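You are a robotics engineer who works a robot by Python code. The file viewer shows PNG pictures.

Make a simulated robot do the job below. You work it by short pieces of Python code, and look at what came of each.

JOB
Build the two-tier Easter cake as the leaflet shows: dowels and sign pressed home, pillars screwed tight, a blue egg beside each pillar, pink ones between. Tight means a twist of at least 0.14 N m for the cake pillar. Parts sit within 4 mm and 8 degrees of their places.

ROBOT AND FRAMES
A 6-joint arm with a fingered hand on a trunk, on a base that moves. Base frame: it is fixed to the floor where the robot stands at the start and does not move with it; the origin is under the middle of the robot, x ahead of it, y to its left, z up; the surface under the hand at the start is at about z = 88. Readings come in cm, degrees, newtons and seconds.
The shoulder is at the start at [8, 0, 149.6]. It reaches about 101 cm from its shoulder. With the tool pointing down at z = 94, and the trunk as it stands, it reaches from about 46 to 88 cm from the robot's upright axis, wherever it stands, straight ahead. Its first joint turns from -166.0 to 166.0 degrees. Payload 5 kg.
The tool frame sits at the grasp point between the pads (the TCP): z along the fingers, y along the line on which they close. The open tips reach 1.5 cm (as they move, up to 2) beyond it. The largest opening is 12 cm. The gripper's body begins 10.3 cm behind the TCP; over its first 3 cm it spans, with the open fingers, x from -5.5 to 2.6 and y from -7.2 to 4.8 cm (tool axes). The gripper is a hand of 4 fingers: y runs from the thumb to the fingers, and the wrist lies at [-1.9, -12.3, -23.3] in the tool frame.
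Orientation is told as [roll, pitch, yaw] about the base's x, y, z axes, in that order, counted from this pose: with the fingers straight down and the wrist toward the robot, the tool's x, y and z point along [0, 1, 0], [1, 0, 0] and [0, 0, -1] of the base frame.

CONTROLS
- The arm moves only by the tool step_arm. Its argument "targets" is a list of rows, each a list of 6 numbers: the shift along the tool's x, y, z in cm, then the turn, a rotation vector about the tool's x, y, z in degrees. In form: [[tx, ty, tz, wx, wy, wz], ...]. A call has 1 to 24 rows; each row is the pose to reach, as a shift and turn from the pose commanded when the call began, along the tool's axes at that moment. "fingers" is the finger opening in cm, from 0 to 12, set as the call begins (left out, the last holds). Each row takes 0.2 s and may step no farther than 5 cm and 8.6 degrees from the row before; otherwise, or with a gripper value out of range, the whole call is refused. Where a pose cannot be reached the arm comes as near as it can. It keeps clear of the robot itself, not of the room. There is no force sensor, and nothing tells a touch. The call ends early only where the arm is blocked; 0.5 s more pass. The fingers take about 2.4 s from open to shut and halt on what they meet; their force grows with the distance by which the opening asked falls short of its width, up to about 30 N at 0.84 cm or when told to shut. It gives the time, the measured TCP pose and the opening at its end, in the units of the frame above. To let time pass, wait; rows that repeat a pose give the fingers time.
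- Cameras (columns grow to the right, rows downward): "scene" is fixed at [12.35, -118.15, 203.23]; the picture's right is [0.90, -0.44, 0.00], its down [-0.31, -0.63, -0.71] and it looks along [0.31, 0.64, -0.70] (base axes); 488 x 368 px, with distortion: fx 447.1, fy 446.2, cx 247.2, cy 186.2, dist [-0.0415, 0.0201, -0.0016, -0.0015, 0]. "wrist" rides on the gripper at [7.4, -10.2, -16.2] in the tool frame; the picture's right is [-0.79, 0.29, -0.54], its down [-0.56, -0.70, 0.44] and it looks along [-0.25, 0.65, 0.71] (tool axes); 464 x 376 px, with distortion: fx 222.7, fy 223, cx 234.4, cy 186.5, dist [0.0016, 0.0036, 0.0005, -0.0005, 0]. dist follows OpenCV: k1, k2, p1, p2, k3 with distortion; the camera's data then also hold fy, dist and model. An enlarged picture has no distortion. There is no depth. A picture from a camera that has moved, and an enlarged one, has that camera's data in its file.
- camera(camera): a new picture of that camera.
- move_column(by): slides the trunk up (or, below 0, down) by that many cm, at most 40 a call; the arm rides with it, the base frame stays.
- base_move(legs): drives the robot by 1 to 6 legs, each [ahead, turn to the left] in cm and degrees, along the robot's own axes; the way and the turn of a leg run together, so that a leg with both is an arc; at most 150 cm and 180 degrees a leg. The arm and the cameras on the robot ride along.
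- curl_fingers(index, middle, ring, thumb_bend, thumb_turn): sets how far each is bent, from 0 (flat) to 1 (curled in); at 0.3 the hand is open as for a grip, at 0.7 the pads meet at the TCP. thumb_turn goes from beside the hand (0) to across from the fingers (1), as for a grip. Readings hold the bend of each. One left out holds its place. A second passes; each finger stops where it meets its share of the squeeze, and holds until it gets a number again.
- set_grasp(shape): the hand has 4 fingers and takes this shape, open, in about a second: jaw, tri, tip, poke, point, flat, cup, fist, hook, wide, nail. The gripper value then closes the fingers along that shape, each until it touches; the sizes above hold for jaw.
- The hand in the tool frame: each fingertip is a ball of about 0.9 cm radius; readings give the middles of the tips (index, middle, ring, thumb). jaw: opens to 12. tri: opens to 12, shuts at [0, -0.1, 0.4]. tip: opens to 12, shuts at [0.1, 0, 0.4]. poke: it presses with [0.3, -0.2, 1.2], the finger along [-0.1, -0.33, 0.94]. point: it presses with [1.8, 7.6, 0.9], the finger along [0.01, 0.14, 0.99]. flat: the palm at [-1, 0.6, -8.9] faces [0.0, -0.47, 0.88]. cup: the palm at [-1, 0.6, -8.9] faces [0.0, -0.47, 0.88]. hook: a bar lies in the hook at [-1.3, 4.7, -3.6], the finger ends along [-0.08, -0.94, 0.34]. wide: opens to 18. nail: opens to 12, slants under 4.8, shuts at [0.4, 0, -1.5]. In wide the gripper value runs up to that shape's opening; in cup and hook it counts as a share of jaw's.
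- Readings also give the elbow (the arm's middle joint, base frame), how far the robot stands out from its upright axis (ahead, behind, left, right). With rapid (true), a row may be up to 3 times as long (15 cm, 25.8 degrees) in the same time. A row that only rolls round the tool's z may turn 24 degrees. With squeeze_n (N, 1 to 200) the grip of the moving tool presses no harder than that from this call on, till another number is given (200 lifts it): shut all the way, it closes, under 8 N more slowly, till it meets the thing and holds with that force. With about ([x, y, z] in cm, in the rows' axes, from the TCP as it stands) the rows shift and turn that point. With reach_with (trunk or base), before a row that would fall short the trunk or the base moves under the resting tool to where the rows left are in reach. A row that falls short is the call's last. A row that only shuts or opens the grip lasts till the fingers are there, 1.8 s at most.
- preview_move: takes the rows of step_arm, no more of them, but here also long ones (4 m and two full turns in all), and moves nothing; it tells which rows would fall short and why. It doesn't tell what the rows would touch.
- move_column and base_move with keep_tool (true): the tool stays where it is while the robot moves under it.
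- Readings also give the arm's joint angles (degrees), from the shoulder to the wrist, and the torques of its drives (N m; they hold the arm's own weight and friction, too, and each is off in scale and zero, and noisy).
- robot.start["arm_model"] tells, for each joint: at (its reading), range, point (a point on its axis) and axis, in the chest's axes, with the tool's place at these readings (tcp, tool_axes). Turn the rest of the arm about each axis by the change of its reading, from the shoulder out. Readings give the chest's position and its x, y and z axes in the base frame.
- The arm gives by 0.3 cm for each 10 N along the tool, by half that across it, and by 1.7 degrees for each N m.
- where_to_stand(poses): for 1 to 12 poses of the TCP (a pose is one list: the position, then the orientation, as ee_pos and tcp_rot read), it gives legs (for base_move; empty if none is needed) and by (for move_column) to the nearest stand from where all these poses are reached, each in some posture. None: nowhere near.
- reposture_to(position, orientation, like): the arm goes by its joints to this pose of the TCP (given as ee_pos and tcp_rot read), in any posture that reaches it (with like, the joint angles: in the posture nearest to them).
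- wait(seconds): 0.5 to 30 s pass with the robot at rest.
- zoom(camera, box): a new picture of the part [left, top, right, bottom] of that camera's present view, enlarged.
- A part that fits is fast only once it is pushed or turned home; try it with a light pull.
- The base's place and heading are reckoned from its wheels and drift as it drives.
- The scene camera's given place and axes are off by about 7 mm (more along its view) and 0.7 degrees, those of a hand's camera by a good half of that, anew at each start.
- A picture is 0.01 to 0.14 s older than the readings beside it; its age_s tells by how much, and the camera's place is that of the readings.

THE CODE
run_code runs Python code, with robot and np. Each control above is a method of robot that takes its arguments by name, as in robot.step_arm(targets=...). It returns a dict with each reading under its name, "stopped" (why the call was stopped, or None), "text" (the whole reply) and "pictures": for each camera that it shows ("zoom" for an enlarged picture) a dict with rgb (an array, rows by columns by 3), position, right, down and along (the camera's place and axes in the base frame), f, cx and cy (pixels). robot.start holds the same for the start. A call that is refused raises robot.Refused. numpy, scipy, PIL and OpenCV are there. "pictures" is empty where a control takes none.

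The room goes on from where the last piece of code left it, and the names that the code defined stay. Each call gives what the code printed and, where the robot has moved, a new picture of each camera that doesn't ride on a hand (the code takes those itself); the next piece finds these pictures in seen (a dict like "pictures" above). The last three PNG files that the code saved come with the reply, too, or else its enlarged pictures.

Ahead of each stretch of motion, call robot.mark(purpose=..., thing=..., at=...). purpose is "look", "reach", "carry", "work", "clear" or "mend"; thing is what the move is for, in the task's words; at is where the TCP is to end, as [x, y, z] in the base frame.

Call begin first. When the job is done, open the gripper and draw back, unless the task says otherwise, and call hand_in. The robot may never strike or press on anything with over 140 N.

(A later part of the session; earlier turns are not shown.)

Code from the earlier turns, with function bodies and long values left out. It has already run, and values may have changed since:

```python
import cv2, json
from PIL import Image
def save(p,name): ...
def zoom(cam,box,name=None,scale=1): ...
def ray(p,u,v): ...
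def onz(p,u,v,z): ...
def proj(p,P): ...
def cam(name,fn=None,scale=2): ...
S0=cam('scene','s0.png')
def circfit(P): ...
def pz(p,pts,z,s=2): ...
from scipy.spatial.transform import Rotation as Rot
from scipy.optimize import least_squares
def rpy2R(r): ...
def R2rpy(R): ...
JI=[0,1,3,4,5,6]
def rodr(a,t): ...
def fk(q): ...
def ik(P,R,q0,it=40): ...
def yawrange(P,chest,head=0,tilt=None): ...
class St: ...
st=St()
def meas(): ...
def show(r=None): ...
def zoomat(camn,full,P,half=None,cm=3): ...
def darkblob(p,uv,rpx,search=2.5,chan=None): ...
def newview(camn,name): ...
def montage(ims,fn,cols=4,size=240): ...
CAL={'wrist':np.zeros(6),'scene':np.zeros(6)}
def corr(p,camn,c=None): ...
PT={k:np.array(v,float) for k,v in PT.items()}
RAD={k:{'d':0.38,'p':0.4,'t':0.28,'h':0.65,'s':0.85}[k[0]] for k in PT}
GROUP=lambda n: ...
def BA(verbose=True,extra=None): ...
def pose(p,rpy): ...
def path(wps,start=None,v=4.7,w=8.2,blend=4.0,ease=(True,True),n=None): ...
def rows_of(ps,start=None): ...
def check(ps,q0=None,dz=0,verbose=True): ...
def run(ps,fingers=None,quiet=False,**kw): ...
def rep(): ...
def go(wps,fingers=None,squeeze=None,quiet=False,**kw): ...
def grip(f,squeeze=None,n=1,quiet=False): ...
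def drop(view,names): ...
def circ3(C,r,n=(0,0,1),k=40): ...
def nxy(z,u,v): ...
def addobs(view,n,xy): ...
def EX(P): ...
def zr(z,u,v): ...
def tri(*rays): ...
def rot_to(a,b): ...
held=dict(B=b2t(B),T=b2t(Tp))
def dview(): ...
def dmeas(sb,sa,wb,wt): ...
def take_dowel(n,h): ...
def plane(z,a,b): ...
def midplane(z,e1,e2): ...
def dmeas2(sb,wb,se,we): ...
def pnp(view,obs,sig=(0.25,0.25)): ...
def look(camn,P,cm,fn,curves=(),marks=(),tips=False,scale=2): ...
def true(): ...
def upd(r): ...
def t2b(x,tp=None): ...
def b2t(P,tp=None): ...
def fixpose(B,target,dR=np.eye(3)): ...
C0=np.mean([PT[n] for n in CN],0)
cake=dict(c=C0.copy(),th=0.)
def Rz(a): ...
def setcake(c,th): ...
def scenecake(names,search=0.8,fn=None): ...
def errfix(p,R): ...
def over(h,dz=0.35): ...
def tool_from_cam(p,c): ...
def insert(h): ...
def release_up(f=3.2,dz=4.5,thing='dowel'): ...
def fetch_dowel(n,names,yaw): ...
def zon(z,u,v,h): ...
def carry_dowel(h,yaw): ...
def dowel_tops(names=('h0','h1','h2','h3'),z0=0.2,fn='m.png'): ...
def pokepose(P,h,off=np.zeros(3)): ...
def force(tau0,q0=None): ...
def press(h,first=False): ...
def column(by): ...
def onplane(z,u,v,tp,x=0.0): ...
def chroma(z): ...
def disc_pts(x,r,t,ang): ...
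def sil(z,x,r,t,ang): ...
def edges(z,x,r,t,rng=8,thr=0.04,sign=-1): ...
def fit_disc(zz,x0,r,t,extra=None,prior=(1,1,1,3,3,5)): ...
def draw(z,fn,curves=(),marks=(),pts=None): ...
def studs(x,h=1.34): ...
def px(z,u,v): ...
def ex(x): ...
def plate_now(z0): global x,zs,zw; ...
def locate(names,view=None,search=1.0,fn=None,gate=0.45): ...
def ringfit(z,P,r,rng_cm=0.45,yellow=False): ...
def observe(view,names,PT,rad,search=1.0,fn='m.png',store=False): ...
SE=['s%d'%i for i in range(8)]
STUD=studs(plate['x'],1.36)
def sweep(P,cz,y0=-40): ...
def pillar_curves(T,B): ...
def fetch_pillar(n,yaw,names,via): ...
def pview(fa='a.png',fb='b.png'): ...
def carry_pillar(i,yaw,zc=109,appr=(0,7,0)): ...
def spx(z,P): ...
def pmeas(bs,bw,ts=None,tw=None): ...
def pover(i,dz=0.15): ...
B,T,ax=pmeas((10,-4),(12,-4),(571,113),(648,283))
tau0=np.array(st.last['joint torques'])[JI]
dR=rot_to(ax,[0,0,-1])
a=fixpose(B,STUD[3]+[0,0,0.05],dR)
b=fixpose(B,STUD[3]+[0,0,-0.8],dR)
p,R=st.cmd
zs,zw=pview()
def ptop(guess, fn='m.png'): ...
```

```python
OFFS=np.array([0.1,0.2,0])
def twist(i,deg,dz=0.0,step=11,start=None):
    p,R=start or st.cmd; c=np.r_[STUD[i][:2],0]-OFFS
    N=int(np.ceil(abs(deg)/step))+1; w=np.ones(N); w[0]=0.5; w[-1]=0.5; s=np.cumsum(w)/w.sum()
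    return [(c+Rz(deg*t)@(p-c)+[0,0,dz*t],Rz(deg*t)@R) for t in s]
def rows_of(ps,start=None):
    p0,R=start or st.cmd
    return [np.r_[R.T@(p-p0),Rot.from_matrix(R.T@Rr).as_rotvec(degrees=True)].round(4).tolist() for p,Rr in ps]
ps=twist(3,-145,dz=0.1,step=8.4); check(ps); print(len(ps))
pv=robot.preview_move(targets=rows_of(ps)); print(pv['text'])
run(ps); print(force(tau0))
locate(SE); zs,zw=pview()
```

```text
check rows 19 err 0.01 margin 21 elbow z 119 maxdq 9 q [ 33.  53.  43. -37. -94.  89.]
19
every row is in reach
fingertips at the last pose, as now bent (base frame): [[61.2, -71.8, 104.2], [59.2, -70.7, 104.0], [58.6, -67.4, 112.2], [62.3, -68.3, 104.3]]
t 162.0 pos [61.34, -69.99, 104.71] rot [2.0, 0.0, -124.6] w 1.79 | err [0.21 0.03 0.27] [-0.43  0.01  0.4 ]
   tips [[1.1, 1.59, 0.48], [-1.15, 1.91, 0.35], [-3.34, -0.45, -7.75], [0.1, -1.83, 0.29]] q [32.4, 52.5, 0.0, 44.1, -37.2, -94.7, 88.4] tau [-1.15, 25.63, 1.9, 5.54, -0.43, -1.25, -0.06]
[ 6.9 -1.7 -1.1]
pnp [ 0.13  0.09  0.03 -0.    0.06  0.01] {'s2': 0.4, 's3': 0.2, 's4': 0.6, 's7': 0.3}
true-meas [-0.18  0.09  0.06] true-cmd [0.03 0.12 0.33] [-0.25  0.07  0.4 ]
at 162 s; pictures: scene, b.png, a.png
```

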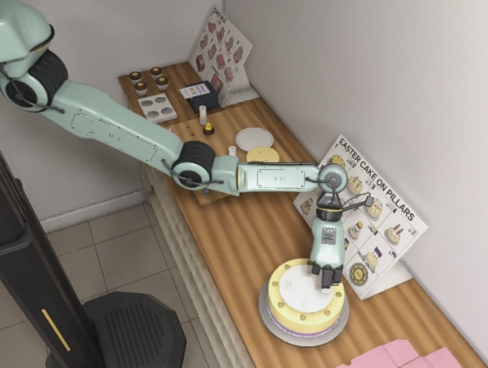

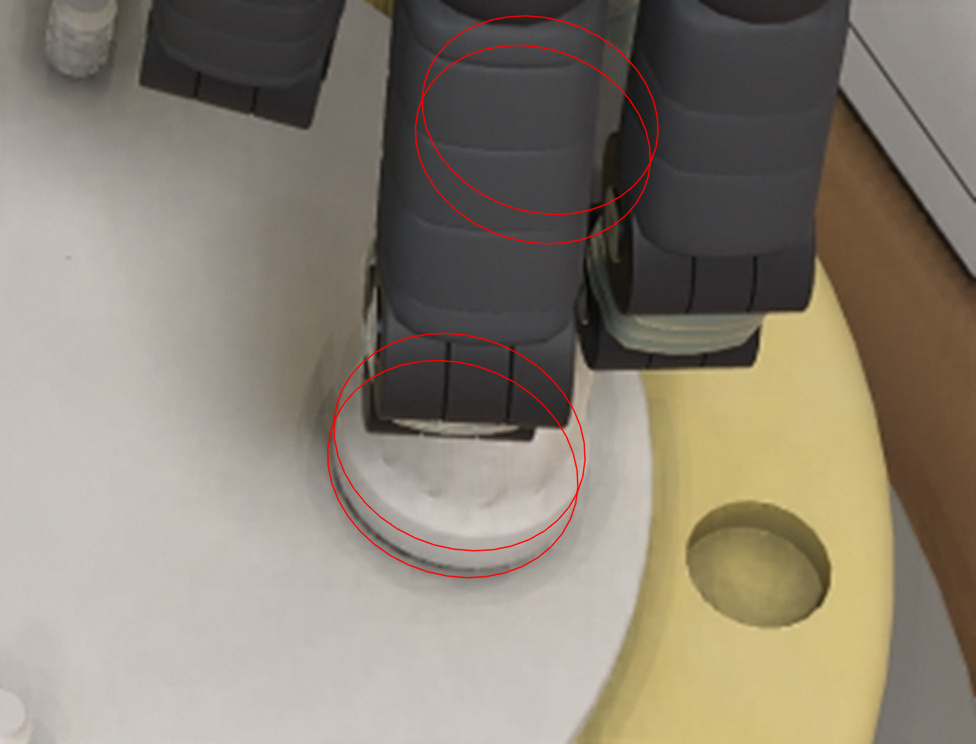

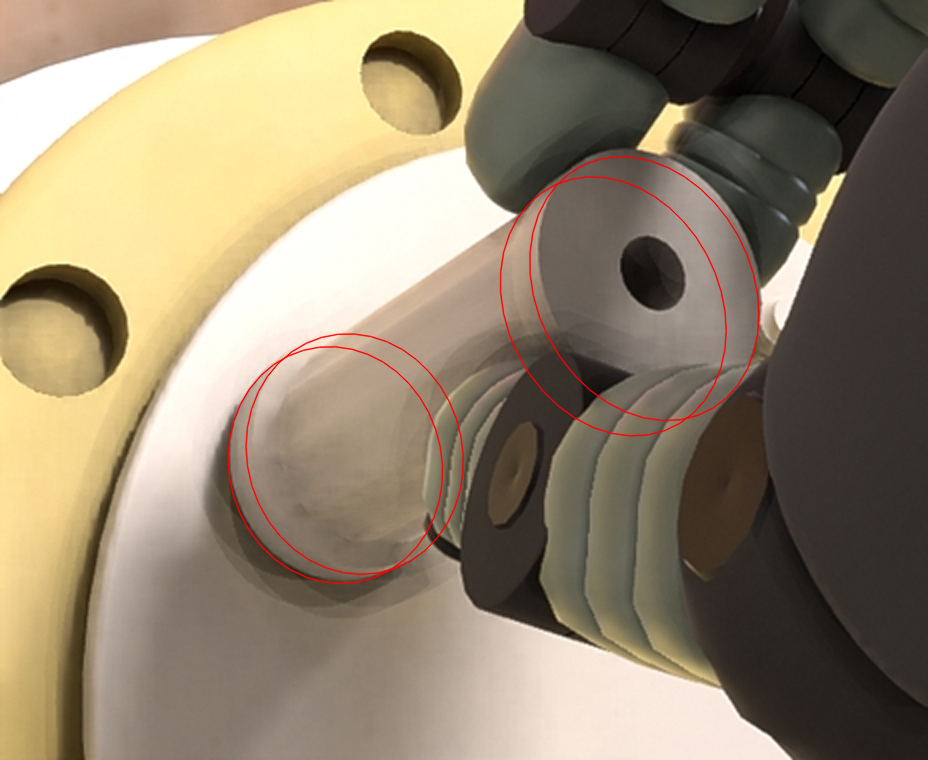

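```python
def roll(deg,step,dz=0.0,start=None):
    p,R=start or st.cmd
    N=int(np.ceil(abs(deg)/step))+1; w=np.ones(N); w[0]=0.5; w[-1]=0.5; s=np.cumsum(w)/w.sum()
    return [(p+[0,0,dz*t],R@Rz(-deg*t)) for t in s]
def basepic(i,fn=None):
    uv=proj(corr(S0,'scene'),np.r_[STUD[i][:2],101.5])[0]; u,v=int(uv[0]),int(uv[1])
    z=corr(zoom('scene',[u-26,v-20,u+26,v+20]),'scene'); z['scale']=2; return z
def pheight(i,zg):
    P=np.r_[STUD[i][:2],zg]; out={}
    for camn in ('scene','wrist'):
        z=look(camn,P,1.6,None); o=ringfit(z,P,0.38,rng_cm=0.45)
        if o is not None and o[1]>=35:
            oo,d=ray(z,*o[0]); Q,e=tri((oo,d),(P,np.array([0,0,1.]))); out[camn]=(round(Q[2],3),round(2*e[0],2),(oo,d))
    s=' '.join('%s z=%.3f miss=%.2f'%(k,v[0],v[1]) for k,v in out.items())
    if len(out)==2: Q,e=tri(out['scene'][2],out['wrist'][2]); s+=' both %s %s'%((Q-np.r_[STUD[i][:2],0]).round(2),e)
    print('height',s); return out
def swingback(i,y1,z,f=3.6):
    yaw=R2rpy(st.cmd[1])[2]; a=(np.r_[STUD[i][:2],z]-OFFS,rpy2R([0,0,yaw]))
    ps=[st.cmd,a]
    run(ps,fingers=f,quiet=True) if np.degrees(Rot.from_matrix(a[1].T@st.cmd[1]).magnitude())>0.01 or np.linalg.norm(a[0][:2]-st.cmd[0][:2])>0.01 else None
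    ps=roll(y1-yaw,20); return ps
b0=basepic(3)
yaw=R2rpy(st.cmd[1])[2]; a=(np.r_[STUD[3][:2],104.75]-OFFS,rpy2R([0,0,yaw]))
run([st.cmd,a],fingers=3.6,quiet=True)
ps=roll(20-yaw,20); check(ps); run(ps)
locate(SE); pheight(3,105.5); b1=basepic(3)
zs,zw=pview()
Image.fromarray(np.hstack([b0['rgb'],b1['rgb']])).resize((1600,610),Image.LANCZOS).save('c.png')
```

```text
check rows 9 err 0.01 margin 22 elbow z 119 maxdq 21 q [ 52.  54.  42.  35. -84. -73.]
t 166.6 pos [61.18, -70.06, 104.89] rot [0.0, -0.1, 20.3] w 3.6 | err [0.14 0.09 0.14] [ 0.03 -0.09  0.3 ]
   tips [[1.12, 2.73, 0.48], [-1.1, 2.71, 0.5], [-3.35, -0.79, -6.58], [0.07, -2.78, 0.36]] q [52.2, 53.9, 0.0, 41.7, 35.4, -84.4, -73.3] tau [-0.15, 29.88, 1.45, 8.74, 1.46, 0.04, 0.35]
pnp [-0.1   0.07 -0.1   0.07 -0.07 -0.07] {'s0': 0.4, 's1': 0.2, 's2': 0.4, 's4': 0.3, 's7': 0.4}
true-meas [-0.04  0.13  0.04] true-cmd [0.1  0.22 0.18] [ 0.06 -0.17  0.41]
height scene z=105.396 miss=0.01 wrist z=105.523 miss=0.06 both [-5.0000e-02 -5.0000e-02  1.0554e+02] [0.02, 0.02]
at 167 s; pictures: scene, b.png, a.png, c.png
```

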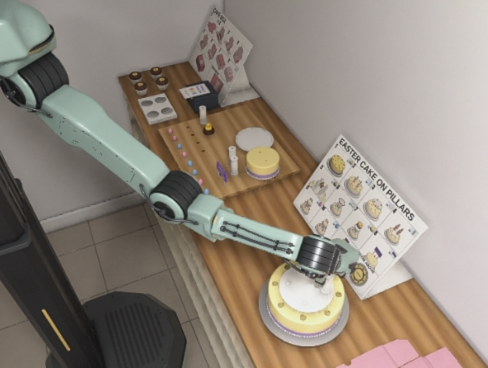

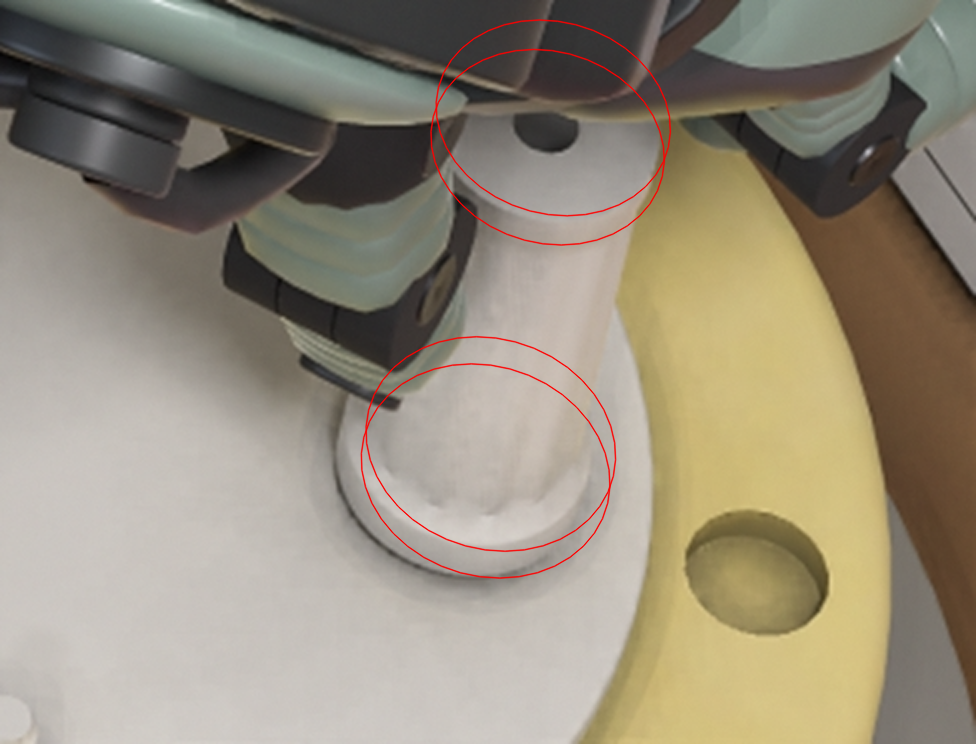

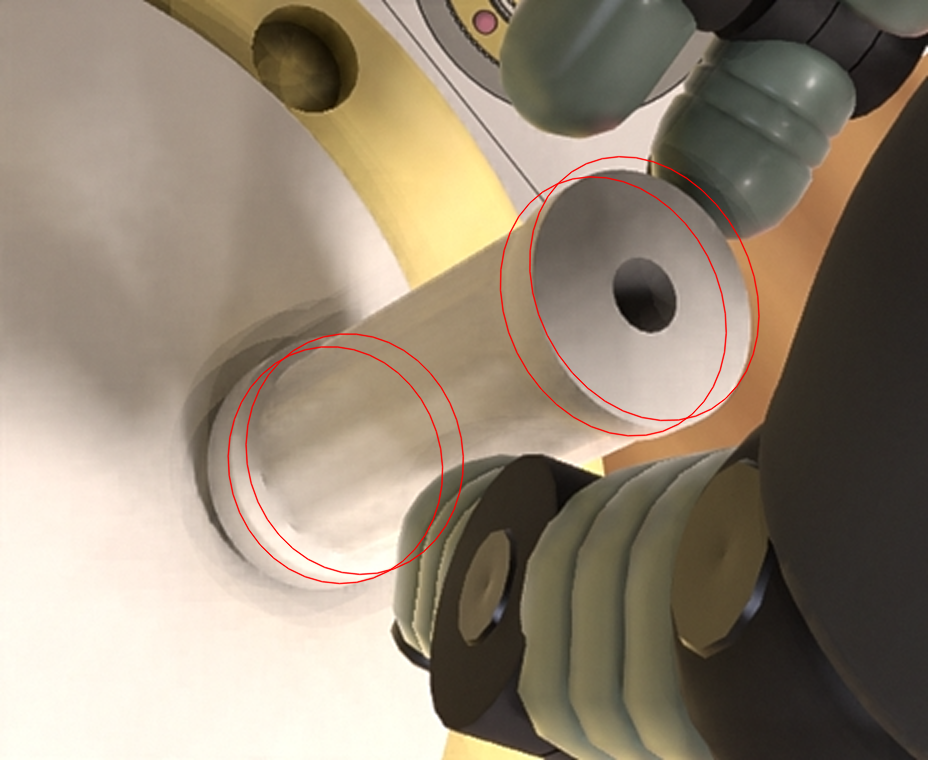

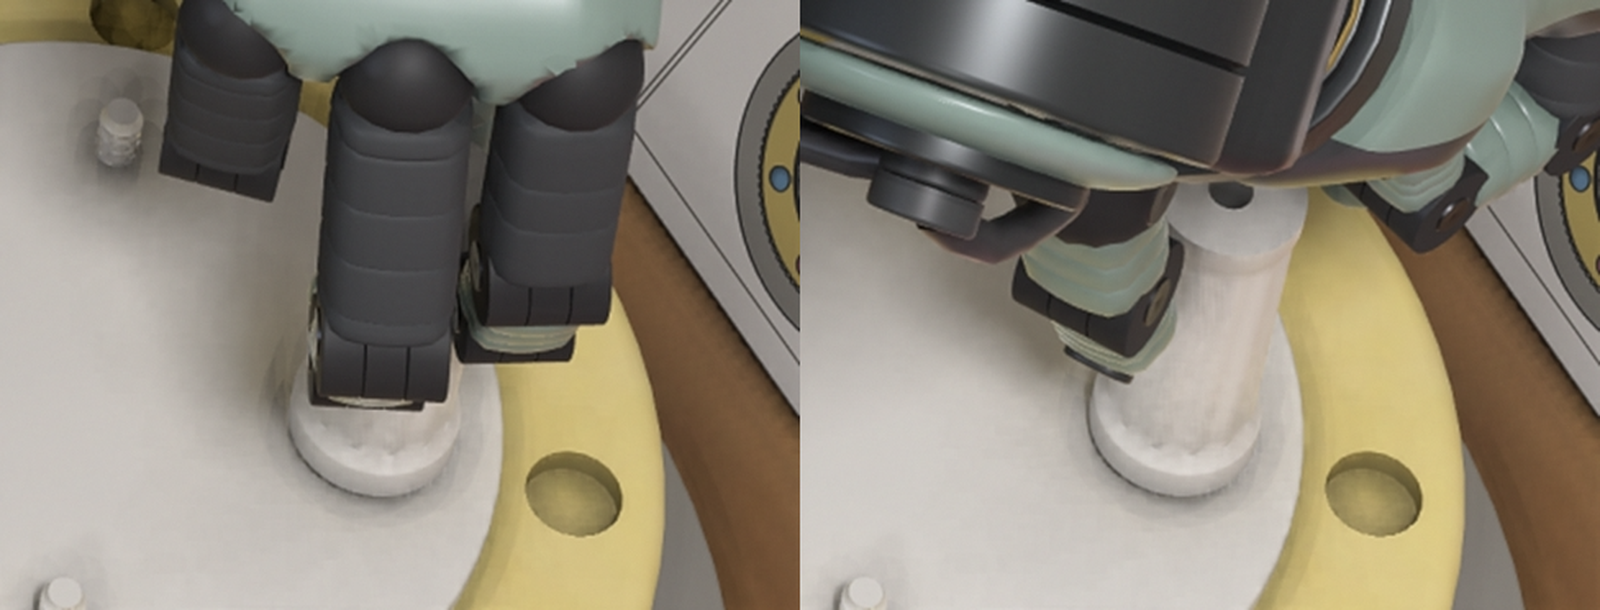

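```python
def stroke(i,y1=-125,sq=10,step=14,dz=-0.15):
    grip(1.0,squeeze=sq,quiet=True)
    yaw=R2rpy(st.cmd[1])[2]; run(roll(y1-yaw,step,dz),quiet=True)
    r=st.last; p,R=meas()
    print(' end w',r['gripper_width'],'tips',r['fingertips'][0],r['fingertips'][1],r['fingertips'][3],'err',(p-st.cmd[0]).round(2),Rot.from_matrix(R@st.cmd[1].T).as_rotvec(degrees=True).round(2),'tau',r['joint torques'],'t',r['clock'])
def back(i,y0=20,dz=0.1):
    yaw=R2rpy(st.cmd[1])[2]; run([st.cmd]*2+roll(y0-yaw,20,dz),fingers=3.6,quiet=True)
ims=[b1['rgb']]
for k in range(2):
    stroke(3); back(3); locate(SE); pheight(3,105.45); ims.append(basepic(3)['rgb'])
scenecake(SE)
Image.fromarray(np.hstack([im[170:340,130:350] for im in ims])).resize((1320,340),Image.LANCZOS).save('c.png')
```

```text
end w 1.81 tips [1.05, 1.71, 0.37] [-1.11, 1.81, 0.38] [0.07, -1.84, 0.3] err [0.24 0.08 0.31] [-0.52  0.12 -0.2 ] tau [-0.71, 25.34, 1.88, 4.94, -0.91, -1.49, 0.06] t 170.6
pnp [ 0.05  0.03  0.06  0.1   0.01 -0.05] {'s0': 0.4, 's1': 0.3, 's2': 0.3, 's4': 0.4, 's7': 0.6}
true-meas [-0.    0.06  0.12] true-cmd [0.15 0.31 0.2 ] [-0.25  0.    0.22]
height scene z=105.315 miss=0.00 wrist z=105.455 miss=0.07 both [-6.0000e-02 -7.0000e-02  1.0547e+02] [0.018, 0.018]
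 end w 1.76 tips [1.02, 1.68, 0.44] [-1.1, 1.79, 0.44] [0.21, -1.97, 0.25] err [ 0.21 -0.01  0.34] [-0.44  0.07 -0.2 ] tau [-0.17, 26.6, 2.22, 6.71, -0.95, -1.22, 0.25] t 179.0
pnp [-0.03 -0.07 -0.    0.06 -0.01  0.04] {'s0': 0.6, 's1': 0.3, 's2': 0.2, 's4': 0.3, 's7': 0.4}
true-meas [0.08 0.02 0.15] true-cmd [0.08 0.27 0.11] [ 0.08 -0.22  0.31]
height scene z=105.257 miss=0.00 wrist z=105.395 miss=0.08 both [-7.0000e-02 -7.0000e-02  1.0543e+02] [0.017, 0.017]
cake [ 57.11 -66.96   3.82] change [-0.    0.   -0.03] {'s0': 0.01, 's3': 0.01, 's4': 0.01, 's5': 0.01, 's6': 0.0, 's7': 0.01}
at 183 s; pictures: scene, c.png
```

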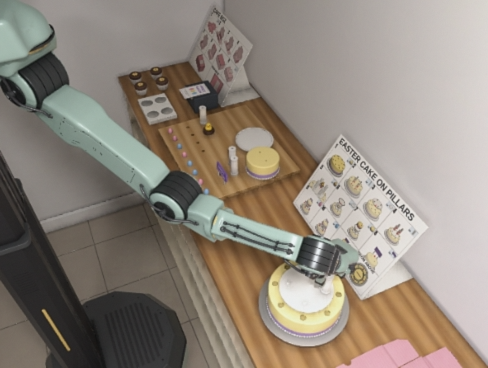

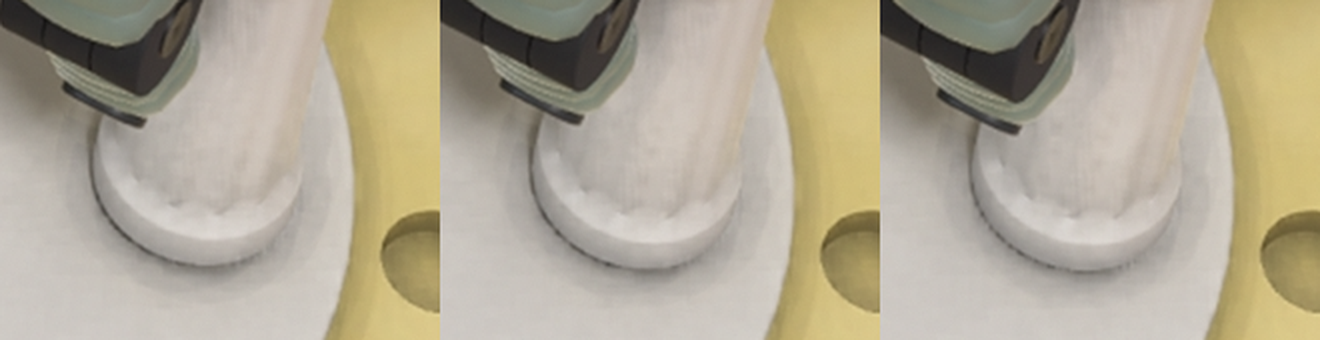

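```python
for k in range(3):
    stroke(3); back(3); locate(SE); pheight(3,105.3); ims.append(basepic(3)['rgb'])
scenecake(SE)
Image.fromarray(np.hstack([im[170:340,130:350] for im in ims[-4:]])).resize((1760,340),Image.LANCZOS).save('c.png')
zw=look('wrist',np.r_[STUD[3][:2],98],2.5,'a.png')
```

```text
end w 1.78 tips [1.08, 1.63, 0.43] [-1.2, 1.7, 0.46] [0.14, -1.78, 0.27] err [ 0.08 -0.03  0.23] [-0.28 -0.05 -0.1 ] tau [-1.4, 27.09, 2.0, 5.34, -0.83, -1.23, 0.1] t 187.2
pnp [-0.03 -0.   -0.18  0.04 -0.02  0.05] {'s0': 0.5, 's1': 0.3, 's2': 0.4, 's4': 0.4, 's7': 0.4}
true-meas [ 0.    0.03 -0.03] true-cmd [0.12 0.28 0.1 ] [-0.07 -0.34  0.29]
height scene z=105.230 miss=0.01 wrist z=105.344 miss=0.05 both [-5.0000e-02 -5.0000e-02  1.0536e+02] [0.018, 0.018]
 end w 1.91 tips [1.1, 1.61, 0.41] [-1.02, 1.77, 0.34] [0.07, -1.77, 0.33] err [0.22 0.14 0.25] [-0.52  0.12  0.  ] tau [-0.06, 26.78, 2.03, 5.16, -0.92, -1.4, -0.06] t 195.3
pnp [-0.01  0.04 -0.05  0.06 -0.03 -0.04] {'s0': 0.4, 's1': 0.1, 's2': 0.3, 's4': 0.3, 's7': 0.5}
true-meas [ 0.05 -0.04  0.03] true-cmd [0.1  0.23 0.22] [-0.07 -0.17  0.02]
height scene z=105.136 miss=0.00 wrist z=105.300 miss=0.09 both [-7.0000e-02 -8.0000e-02  1.0533e+02] [0.022, 0.022]
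 end w 1.8 tips [1.1, 1.6, 0.43] [-1.09, 1.79, 0.41] [0.09, -1.84, 0.31] err [0.24 0.06 0.26] [-0.5  -0.02 -0.3 ] tau [-0.43, 26.07, 1.94, 5.43, -0.62, -1.55, -0.12] t 203.9
pnp [-0.07  0.09 -0.12  0.05 -0.05 -0.02] {'s0': 0.5, 's1': 0.3, 's2': 0.5, 's4': 0.5, 's7': 0.5}
true-meas [-0.05  0.21  0.02] true-cmd [0.07 0.28 0.2 ] [ 0.01 -0.04  0.01]
height scene z=105.131 miss=0.01 wrist z=105.268 miss=0.05 both [-6.0000e-02 -5.0000e-02  1.0528e+02] [0.025, 0.025]
cake [ 57.1  -66.96   3.81] change [-0.    0.   -0.01] {'s0': 0.01, 's3': 0.01, 's4': 0.01, 's5': 0.01, 's6': 0.0, 's7': 0.01}
at 208 s; pictures: scene, c.png, a.png
```

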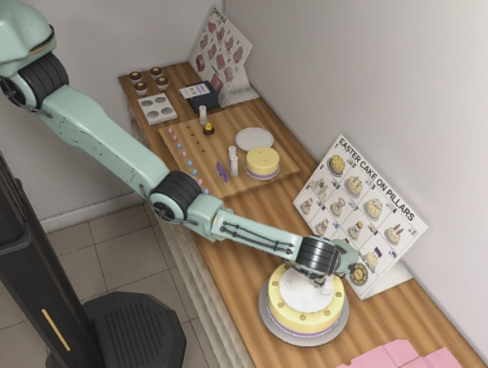

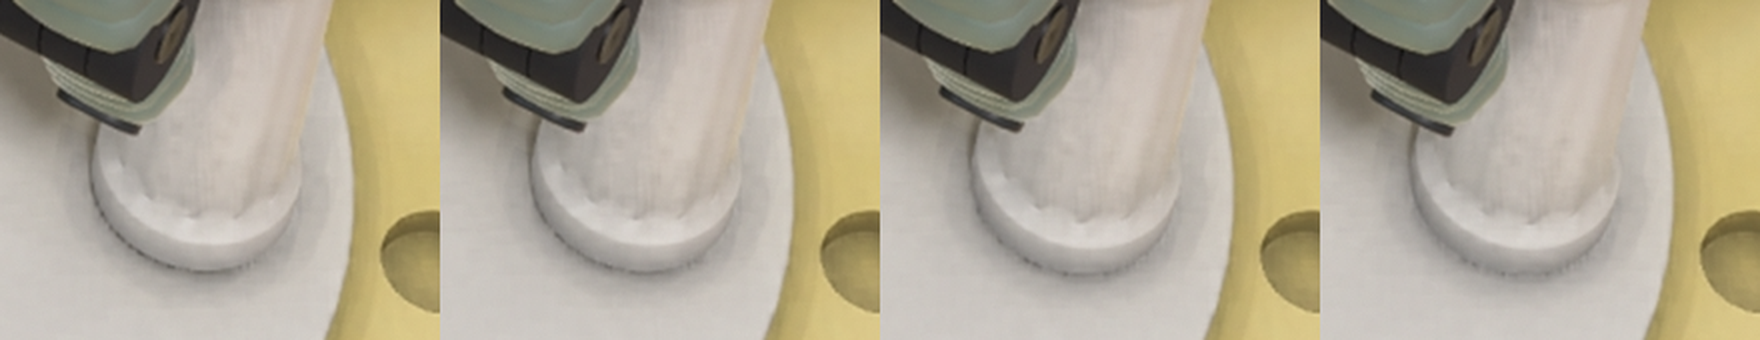

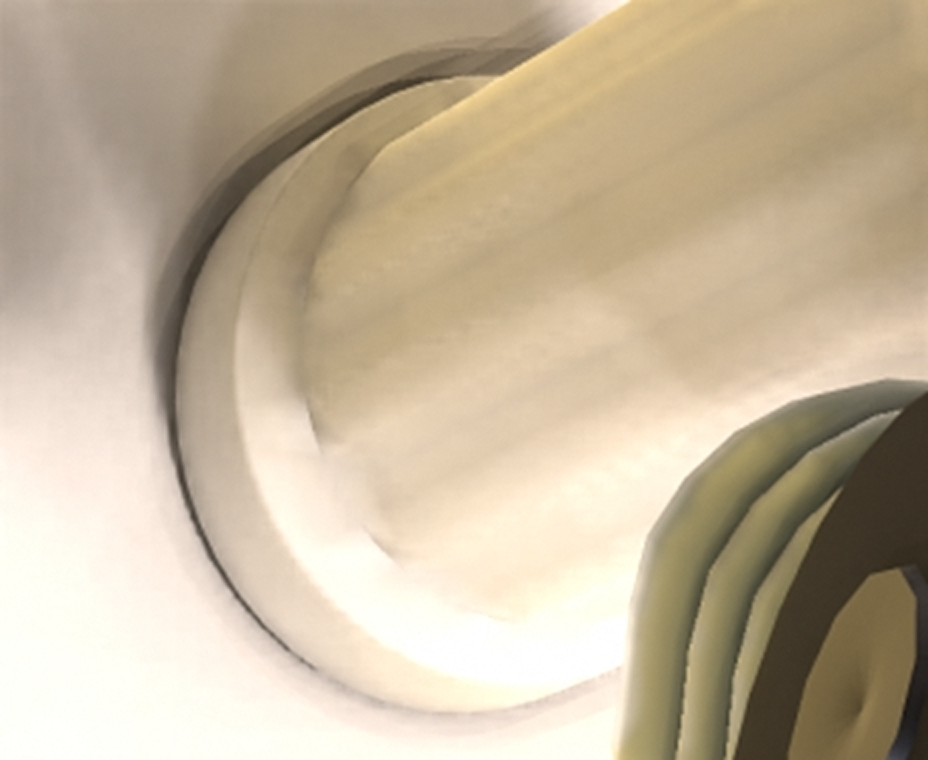

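```python
def flute(z,i,zb,dbg=False):
    # phase of the 12 flutes just above the base, degrees (mod 30)
    C=np.r_[STUD[i][:2],0]; d=z['position']-C; a0=np.degrees(np.arctan2(d[1],d[0]))
    A=a0+np.arange(-60,60,1.0); L=z['rgb'].astype(np.float32).mean(2); rows=[]
    for h in np.arange(0.7,1.15,0.04):
        P=np.stack([C[0]+1.24*np.cos(np.radians(A)),C[1]+1.24*np.sin(np.radians(A)),0*A+zb+h],1); u=proj(z,P).astype(np.float32)
        rows.append(cv2.remap(L,u[None,:,0].copy(),u[None,:,1].copy(),cv2.INTER_LINEAR)[0])
    M=np.array(rows); s=M.mean(0); s=s-np.polyval(np.polyfit(A-a0,s,3),A-a0); w=np.hanning(len(A))
    c=(s*w*np.exp(-1j*np.radians(A)*12)).sum()/w.sum()
    return round((-np.degrees(np.angle(c))/12)%30,1),round(abs(c),2)
for k,im in enumerate(ims):
    z=dict(b1); z['rgb']=im; print(k,flute(z,3,97.97-0.05*k))
stroke(3); b=basepic(3); print('held',flute(b,3,97.68)); back(3); locate(SE); pheight(3,105.25); b=basepic(3); ims.append(b['rgb']); print(flute(b,3,97.68))
```

```text
0 (np.float64(21.9), np.float64(1.18))
1 (np.float64(29.9), np.float64(0.99))
2 (np.float64(6.4), np.float64(1.1))
3 (np.float64(10.7), np.float64(1.13))
4 (np.float64(13.1), np.float64(1.46))
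5 (np.float64(20.7), np.float64(1.83))
 end w 1.67 tips [1.27, 1.64, 0.5] [-1.08, 1.76, 0.51] [0.2, -1.82, 0.37] err [0.37 0.21 0.22] [-0.28 -0.05 -0.1 ] tau [-0.04, 26.1, 2.45, 5.6, -0.73, -1.46, -0.12] t 212.2
held (np.float64(26.8), np.float64(1.17))
pnp [-0.07  0.06 -0.03  0.07 -0.06 -0.09] {'s0': 0.4, 's1': 0.1, 's2': 0.3, 's4': 0.2, 's7': 0.4}
true-meas [-0.07  0.12  0.03] true-cmd [0.11 0.35 0.21] [-0.01 -0.07  0.28]
height scene z=105.080 miss=0.01 wrist z=105.205 miss=0.08 both [-7.0000e-02 -7.0000e-02  1.0525e+02] [0.014, 0.014]
(np.float64(29.0), np.float64(0.77))
at 216 s; pictures: scene, 946_zoom.png, 948_zoom.png, 949_zoom.png
```

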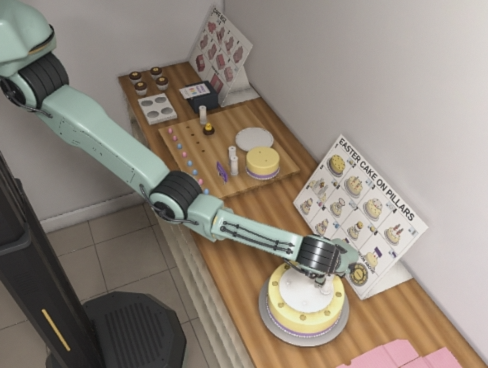

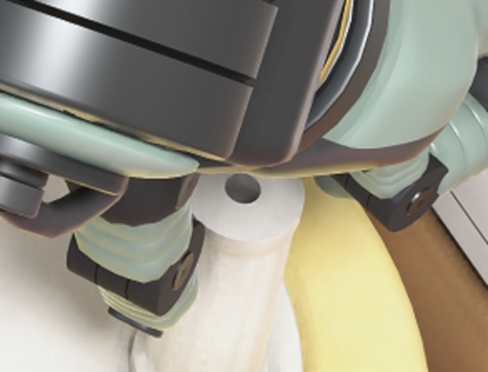

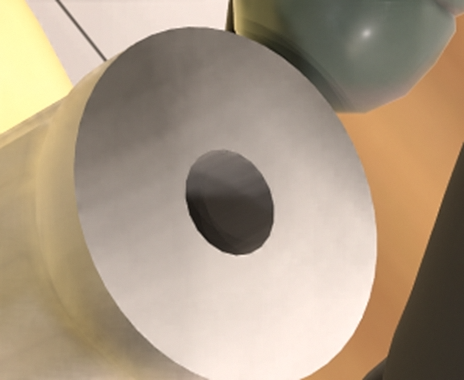

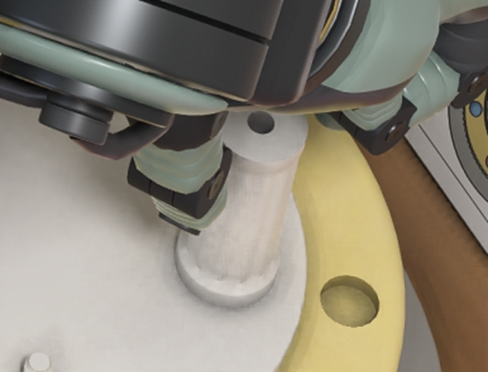

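```python
def part(i,deg,zb=97.62,step=10,dz=-0.04,sq=None):
    kw={} if sq is None else dict(squeeze_n=sq)
    run(roll(deg,step,dz),quiet=True,**kw); r=st.last; p,R=meas(); b=basepic(i)
    print('yaw %.0f'%R2rpy(st.cmd[1])[2],'flute',[float(v) for v in flute(b,i,zb)],'w',r['gripper_width'],r['fingertips'][0],r['fingertips'][1],r['fingertips'][3],'err',(p-st.cmd[0]).round(2),Rot.from_matrix(R@st.cmd[1].T).as_rotvec(degrees=True).round(2),'tau',r['joint torques'])
    return b
grip(1.0,squeeze=10,quiet=True)
W=[]
for d in (-50,-50,-45):
    b=part(3,d); W.append(np.vstack([cv2.resize(b['rgb'][170:340,130:350],(464,358)),look('wrist',t2b([0,0,2.5]),4.5,None)['rgb']]))
Image.fromarray(np.hstack(W)).save('c.png'); locate(SE); pheight(3,105.2); scenecake(SE)
```

```text
yaw -30 flute [14.2, 1.72] w 1.85 [1.07, 1.62, 0.38] [-1.21, 1.79, 0.51] [-0.07, -1.95, 0.31] err [0.21 0.18 0.03] [-0.22  0.01 -0.  ] tau [-0.18, 26.78, 1.39, 8.82, 0.32, 0.92, 0.12]
yaw -80 flute [1.7, 1.13] w 1.72 [1.23, 1.51, 0.47] [-1.06, 1.87, 0.44] [-0.24, -1.74, 0.39] err [0.22 0.17 0.07] [-0.06 -0.21  0.2 ] tau [0.74, 23.48, 1.04, 7.53, -0.88, -0.14, 0.4]
yaw -125 flute [25.4, 0.62] w 1.73 [1.03, 1.46, 0.38] [-1.06, 1.87, 0.44] [0.29, -1.73, 0.37] err [0.15 0.17 0.23] [-0.36  0.01  0.2 ] tau [-0.27, 26.48, 1.53, 5.97, -0.65, -1.31, 0.22]
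pnp [ 0.07  0.02 -0.04  0.07 -0.   -0.16] {'s2': 0.4, 's3': 0.2, 's4': 0.3, 's7': 0.8}
true-meas [-0.14 -0.03  0.03] true-cmd [0.01 0.13 0.26] [-0.38 -0.01  0.23]
height 
cake [ 57.02 -66.9    3.67] change [-0.08  0.06 -0.14] {'s0': 0.01, 's1': 0.01, 's3': 0.0, 's4': 0.01, 's5': 0.01, 's6': 0.0, 's7': 0.0}
at 223 s; pictures: scene, c.png
```

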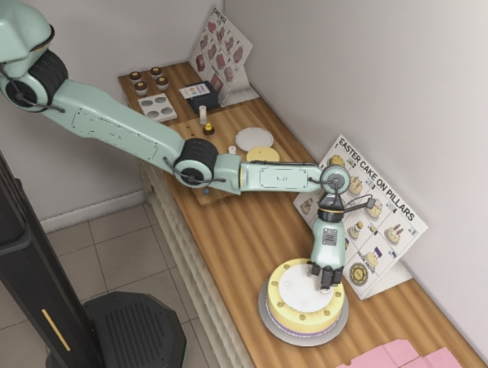

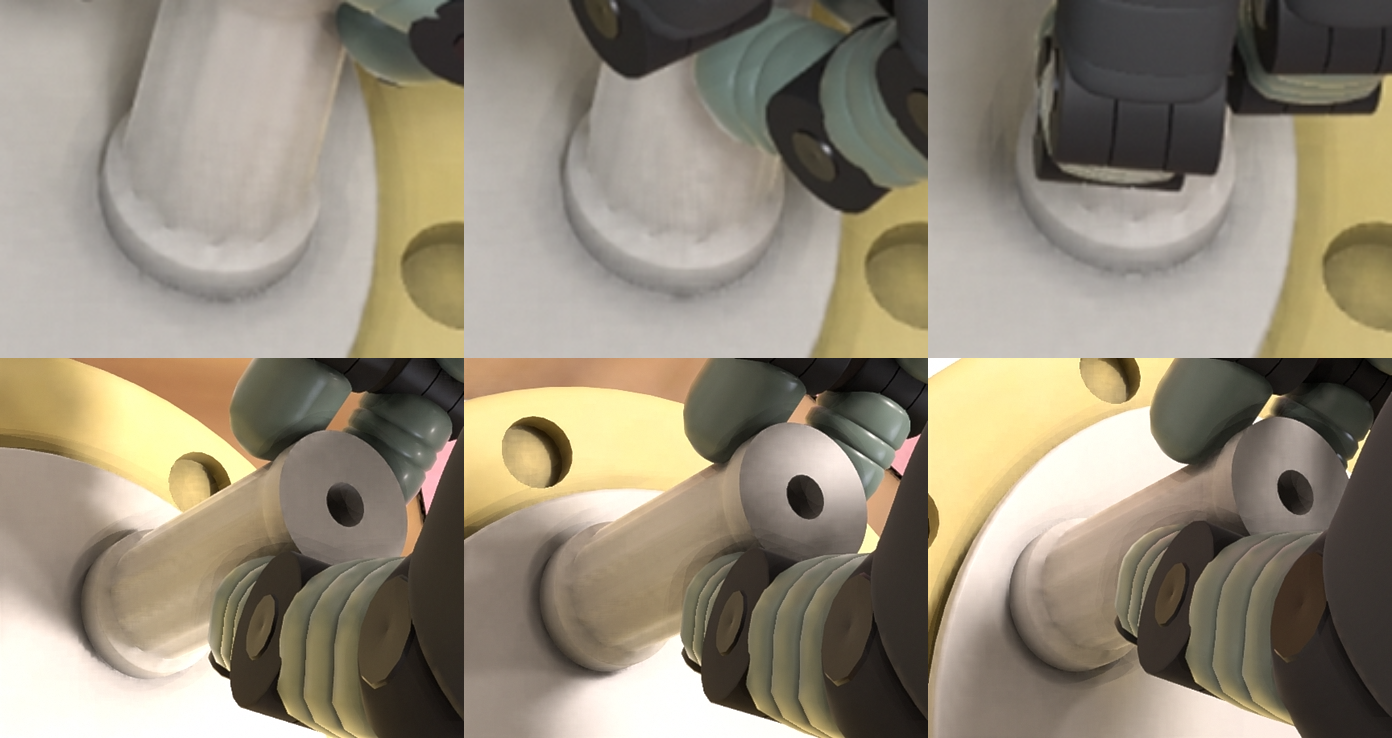

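```python
def sync():
    global STUD
    STUD=np.array([cake['c']+Rz(cake['th'])@l for l in SLOC])
SLOC=np.array([Rz(-3.85)@(s-np.array([57.11,-66.97,C0[2]])) for s in STUD]); sync(); print(STUD[3])
def yawpnp():
    p=newview('wrist','tmp'); ob=observe('tmp',SE,PT,RAD,fn='/tmp/m.jpg')
    names=list(ob); P=np.array([PT[n] for n in names]); xy=np.array([ob[n] for n in names])
    def res(c):
        q=corr(p,'wrist',CAL['wrist']+c); Rc=np.array([q['right'],q['down'],q['along']]).T; C=(P-q['position'])@Rc
        return np.r_[((C[:,:2]/C[:,2:]-xy)/0.0005).ravel(),c[:3]/0.4,c[3:]/0.4]
    c=least_squares(res,np.zeros(6),loss='soft_l1').x; t=tool_from_cam(p,c)
    return (t[0]-st.cmd[0]).round(2),Rot.from_matrix(t[1]@st.cmd[1].T).as_rotvec(degrees=True).round(2),names,st.last['joint torques']
print(yawpnp()); A0=cam('wrist')
run([st.cmd]*2,fingers=3.6,quiet=True); scenecake(SE); sync()
print(yawpnp()); A1=cam('wrist'); print(flute(basepic(3),3,97.62))
Image.fromarray(np.hstack([A0['rgb'],A1['rgb']])).resize((1856,752),Image.LANCZOS).save('c.png')
```

```text
[ 61.04604861 -69.88982492  98.94909738]
(array([-0.07,  0.2 ,  0.27]), array([-0.41,  0.04,  0.1 ]), ['s0', 's2', 's3', 's4', 's7'], [-0.27, 26.48, 1.53, 5.97, -0.65, -1.31, 0.22])
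cake [ 57.02 -66.9    3.7 ] change [-0.   -0.    0.03] {'s0': 0.02, 's1': 0.01, 's3': 0.01, 's4': 0.01, 's5': 0.01, 's6': 0.01, 's7': 0.01}
(array([-0.18,  0.39,  0.14]), array([-0.1 ,  0.27,  0.1 ]), ['s0', 's2', 's3', 's4', 's7'], [-0.66, 30.04, 1.47, 7.67, -1.07, 0.03, 0.22])
(np.float64(12.8), np.float64(0.55))
at 224 s; pictures: scene, c.png
```

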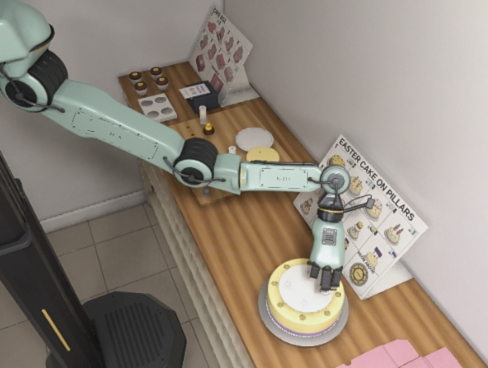

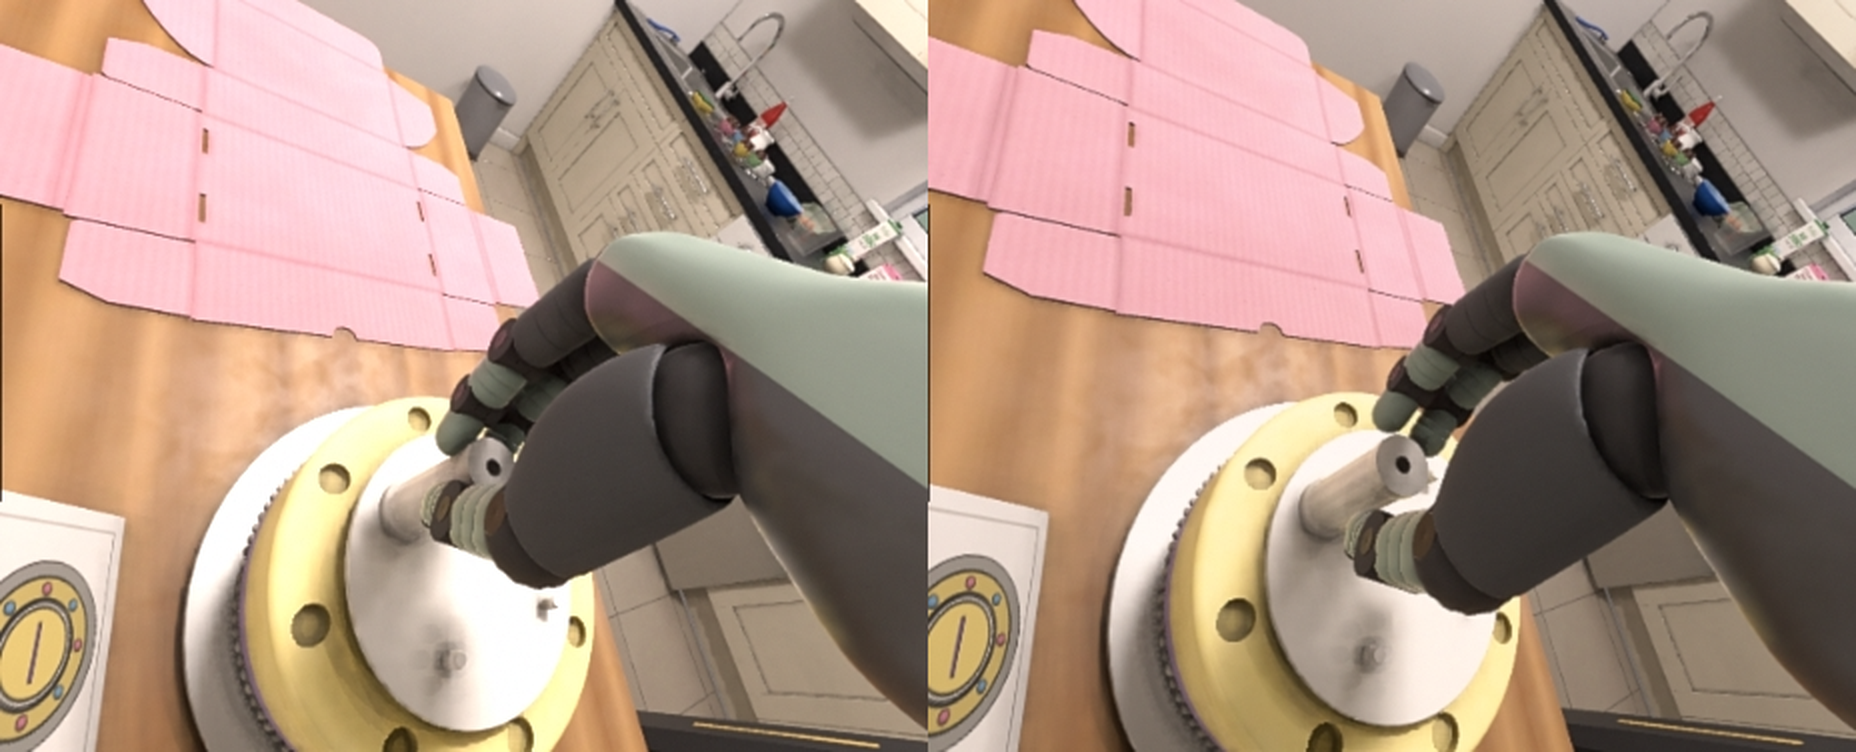

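```python
OFFS=np.array([0.06,0.28,0])
yaw=R2rpy(st.cmd[1])[2]; a=(np.r_[STUD[3][:2],104.45]-OFFS,rpy2R([0,0,yaw]))
run([a],quiet=True); run(roll(0-yaw,20),quiet=True)
locate(SE); pheight(3,105.15); print('flute',flute(basepic(3),3,97.6)); print(yawpnp())
grip(1.0,squeeze=15,quiet=True); print('flute',flute(basepic(3),3,97.6)); print(yawpnp())
W=[]
for d in (-12,-12):
    b=part(3,d,zb=97.6,step=6,dz=-0.05); print(yawpnp()); scenecake(SE); W.append(np.vstack([cv2.resize(b['rgb'][170:340,130:350],(464,358)),look('wrist',t2b([0,0,2.5]),4.5,None)['rgb']]))
Image.fromarray(np.hstack(W)).save('c.png')
```

```text
pnp [-0.06  0.12 -0.06  0.05 -0.09 -0.08] {'s0': 0.9, 's1': 0.1, 's2': 0.3, 's4': 0.3, 's7': 0.7}
true-meas [-0.08  0.05  0.03] true-cmd [0.11 0.22 0.06] [-0.04  0.01  0.15]
height scene z=105.096 miss=0.00 wrist z=105.231 miss=0.03 both [-2.0000e-02 -4.0000e-02  1.0519e+02] [0.022, 0.022]
flute (np.float64(19.6), np.float64(0.83))
(array([0.09, 0.21, 0.06]), array([ 0.02, -0.1 ,  0.16]), ['s0', 's1', 's2', 's4', 's7'], [-0.4, 28.32, 1.65, 8.34, 1.2, 0.76, 0.12])
flute (np.float64(28.7), np.float64(0.68))
(array([0.1 , 0.22, 0.11]), array([ 0.03, -0.18,  0.21]), ['s0', 's1', 's2', 's4', 's7'], [-0.47, 28.9, 1.84, 9.49, 1.27, 0.65, 0.29])
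yaw -12 flute [22.3, 1.27] w 1.87 [1.14, 1.52, 0.37] [-1.18, 1.81, 0.38] [-0.27, -1.72, 0.35] err [0.08 0.25 0.04] [ 0.18 -0.14  0.3 ] tau [-0.73, 27.54, 1.47, 8.99, 1.02, 0.98, 0.35]
(array([0.07, 0.3 , 0.15]), array([ 0.27, -0.25,  0.38]), ['s0', 's1', 's2', 's4', 's5'], [-0.73, 27.54, 1.47, 8.99, 1.02, 0.98, 0.35])
cake [ 57.02 -66.9    3.69] change [ 0.   -0.   -0.01] {'s0': 0.02, 's3': 0.01, 's4': 0.0, 's5': 0.01, 's6': 0.01, 's7': 0.01}
yaw -24 flute [22.5, 1.51] w 1.9 [1.11, 1.4, 0.38] [-1.05, 1.85, 0.43] [0.08, -1.83, 0.19] err [0.21 0.25 0.18] [ 0.1  -0.26  0.1 ] tau [1.05, 27.16, 2.04, 9.32, 0.14, 1.14, 0.3]
(array([0.11, 0.26, 0.2 ]), array([ 0.08, -0.29,  0.12]), ['s0', 's1', 's2', 's3', 's4', 's5'], [1.05, 27.16, 2.04, 9.32, 0.14, 1.14, 0.3])
cake [ 57.02 -66.9    3.69] change [ 0. -0. -0.] {'s0': 0.02, 's3': 0.01, 's4': 0.0, 's5': 0.01, 's6': 0.01, 's7': 0.0}
at 230 s; pictures: scene, c.png
```

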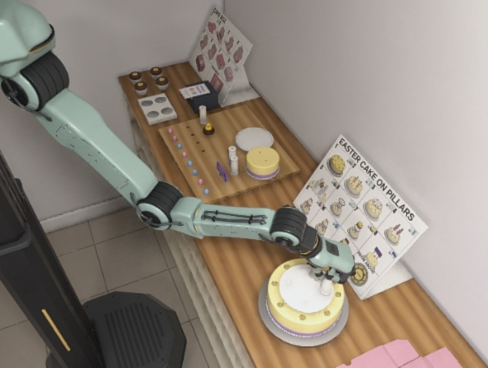

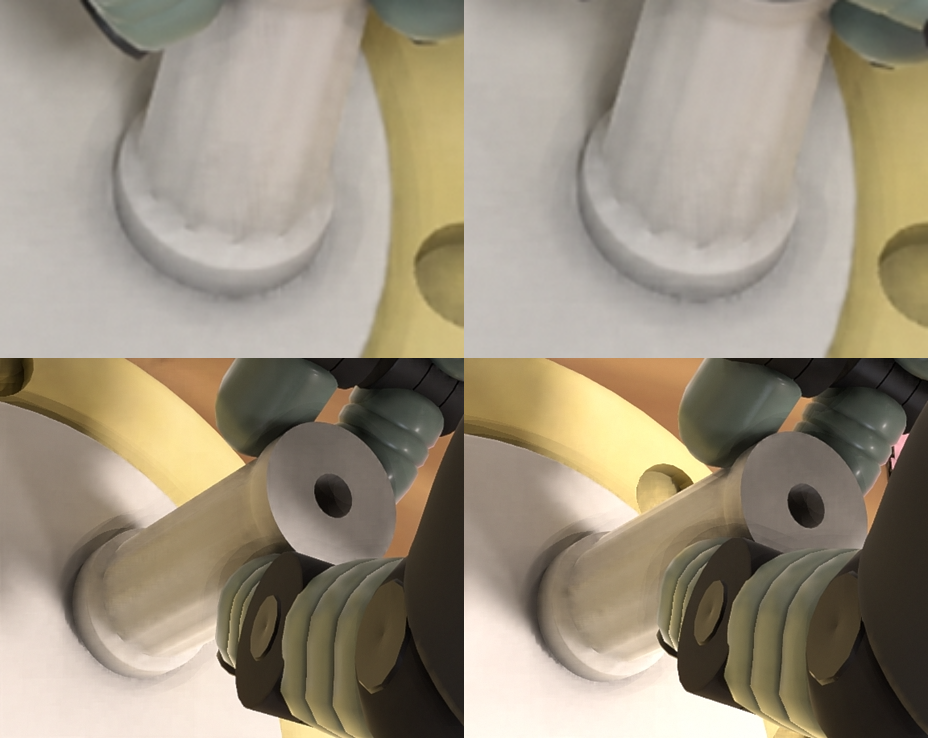

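```python
grip(0.6,squeeze=30,quiet=True); rep(); print('flute',flute(basepic(3),3,97.6)); print(yawpnp())
W=[]
for d in (-8,-8,-8):
    b=part(3,d,zb=97.6,step=6,dz=-0.02); print(yawpnp()); scenecake(SE); W.append(np.vstack([cv2.resize(b['rgb'][170:340,130:350],(464,358)),look('wrist',t2b([0,0,2.5]),4.5,None)['rgb']]))
    if abs(cake['th']-3.69)>0.6: break
Image.fromarray(np.hstack(W)).save('c.png')
```

```text
t 231.1 pos [61.15, -69.92, 104.56] rot [0.1, -0.2, -23.8] w 1.62 | err [0.16 0.25 0.21] [ 0.01 -0.22  0.2 ]
   tips [[1.12, 1.25, 0.27], [-1.11, 2.02, 0.51], [-3.28, -0.43, -7.69], [0.08, -1.61, 0.26]] q [47.9, 38.0, 0.0, 71.8, 15.2, -75.8, -24.0] tau [0.61, 26.0, 2.48, 9.11, 0.17, 1.03, 0.23]
flute (np.float64(22.1), np.float64(1.73))
(array([0.07, 0.25, 0.22]), array([ 0.01, -0.25,  0.2 ]), ['s0', 's1', 's2', 's3', 's4', 's5'], [0.61, 26.0, 2.48, 9.11, 0.17, 1.03, 0.23])
yaw -32 flute [22.5, 1.38] w 1.59 [1.11, 1.19, 0.22] [-1.19, 1.99, 0.46] [-0.24, -1.6, 0.19] err [0.24 0.29 0.14] [ 0.06 -0.28  0.5 ] tau [1.57, 24.52, 2.54, 8.7, -0.29, 0.98, 0.24]
(array([0.17, 0.28, 0.23]), array([ 0.05, -0.39,  0.55]), ['s0', 's1', 's2', 's3', 's5'], [1.57, 24.52, 2.54, 8.7, -0.29, 0.98, 0.24])
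cake [ 57.02 -66.9    3.69] change [-0.  0. -0.] {'s0': 0.01, 's3': 0.02, 's4': 0.0, 's5': 0.01, 's6': 0.01, 's7': 0.01}
yaw -40 flute [23.4, 1.03] w 1.58 [1.03, 1.21, 0.27] [-0.96, 2.1, 0.48] [-0.4, -1.54, 0.2] err [0.29 0.08 0.27] [-0.04 -0.36  0.9 ] tau [1.67, 23.79, 1.78, 8.24, -0.36, 0.32, 0.39]
(array([0.16, 0.16, 0.34]), array([ 0.05, -0.37,  0.91]), ['s0', 's1', 's2', 's3', 's5'], [1.67, 23.79, 1.78, 8.24, -0.36, 0.32, 0.39])
cake [ 57.02 -66.9    3.68] change [-0.   -0.   -0.01] {'s0': 0.01, 's3': 0.01, 's4': 0.0, 's5': 0.01, 's6': 0.01, 's7': 0.01}
yaw -48 flute [5.8, 0.44] w 0.96 [1.08, 0.99, 0.33] [-1.18, 0.83, 0.11] [0.82, -0.28, -0.14] err [ 0.55 -0.01  0.72] [-0.45 -0.54  0.3 ] tau [2.22, 18.04, 1.77, 4.14, -0.95, -1.48, -0.06]
(array([0.42, 0.06, 0.64]), array([-0.55, -0.48,  0.24]), ['s1', 's2', 's3', 's5'], [2.22, 18.04, 1.77, 4.14, -0.95, -1.48, -0.06])
cake [ 57.01 -66.91   3.67] change [-0.01 -0.   -0.01] {'s0': 0.02, 's3': 0.02, 's4': 0.0, 's5': 0.01, 's6': 0.01, 's7': 0.01}
at 234 s; pictures: scene, c.png
```

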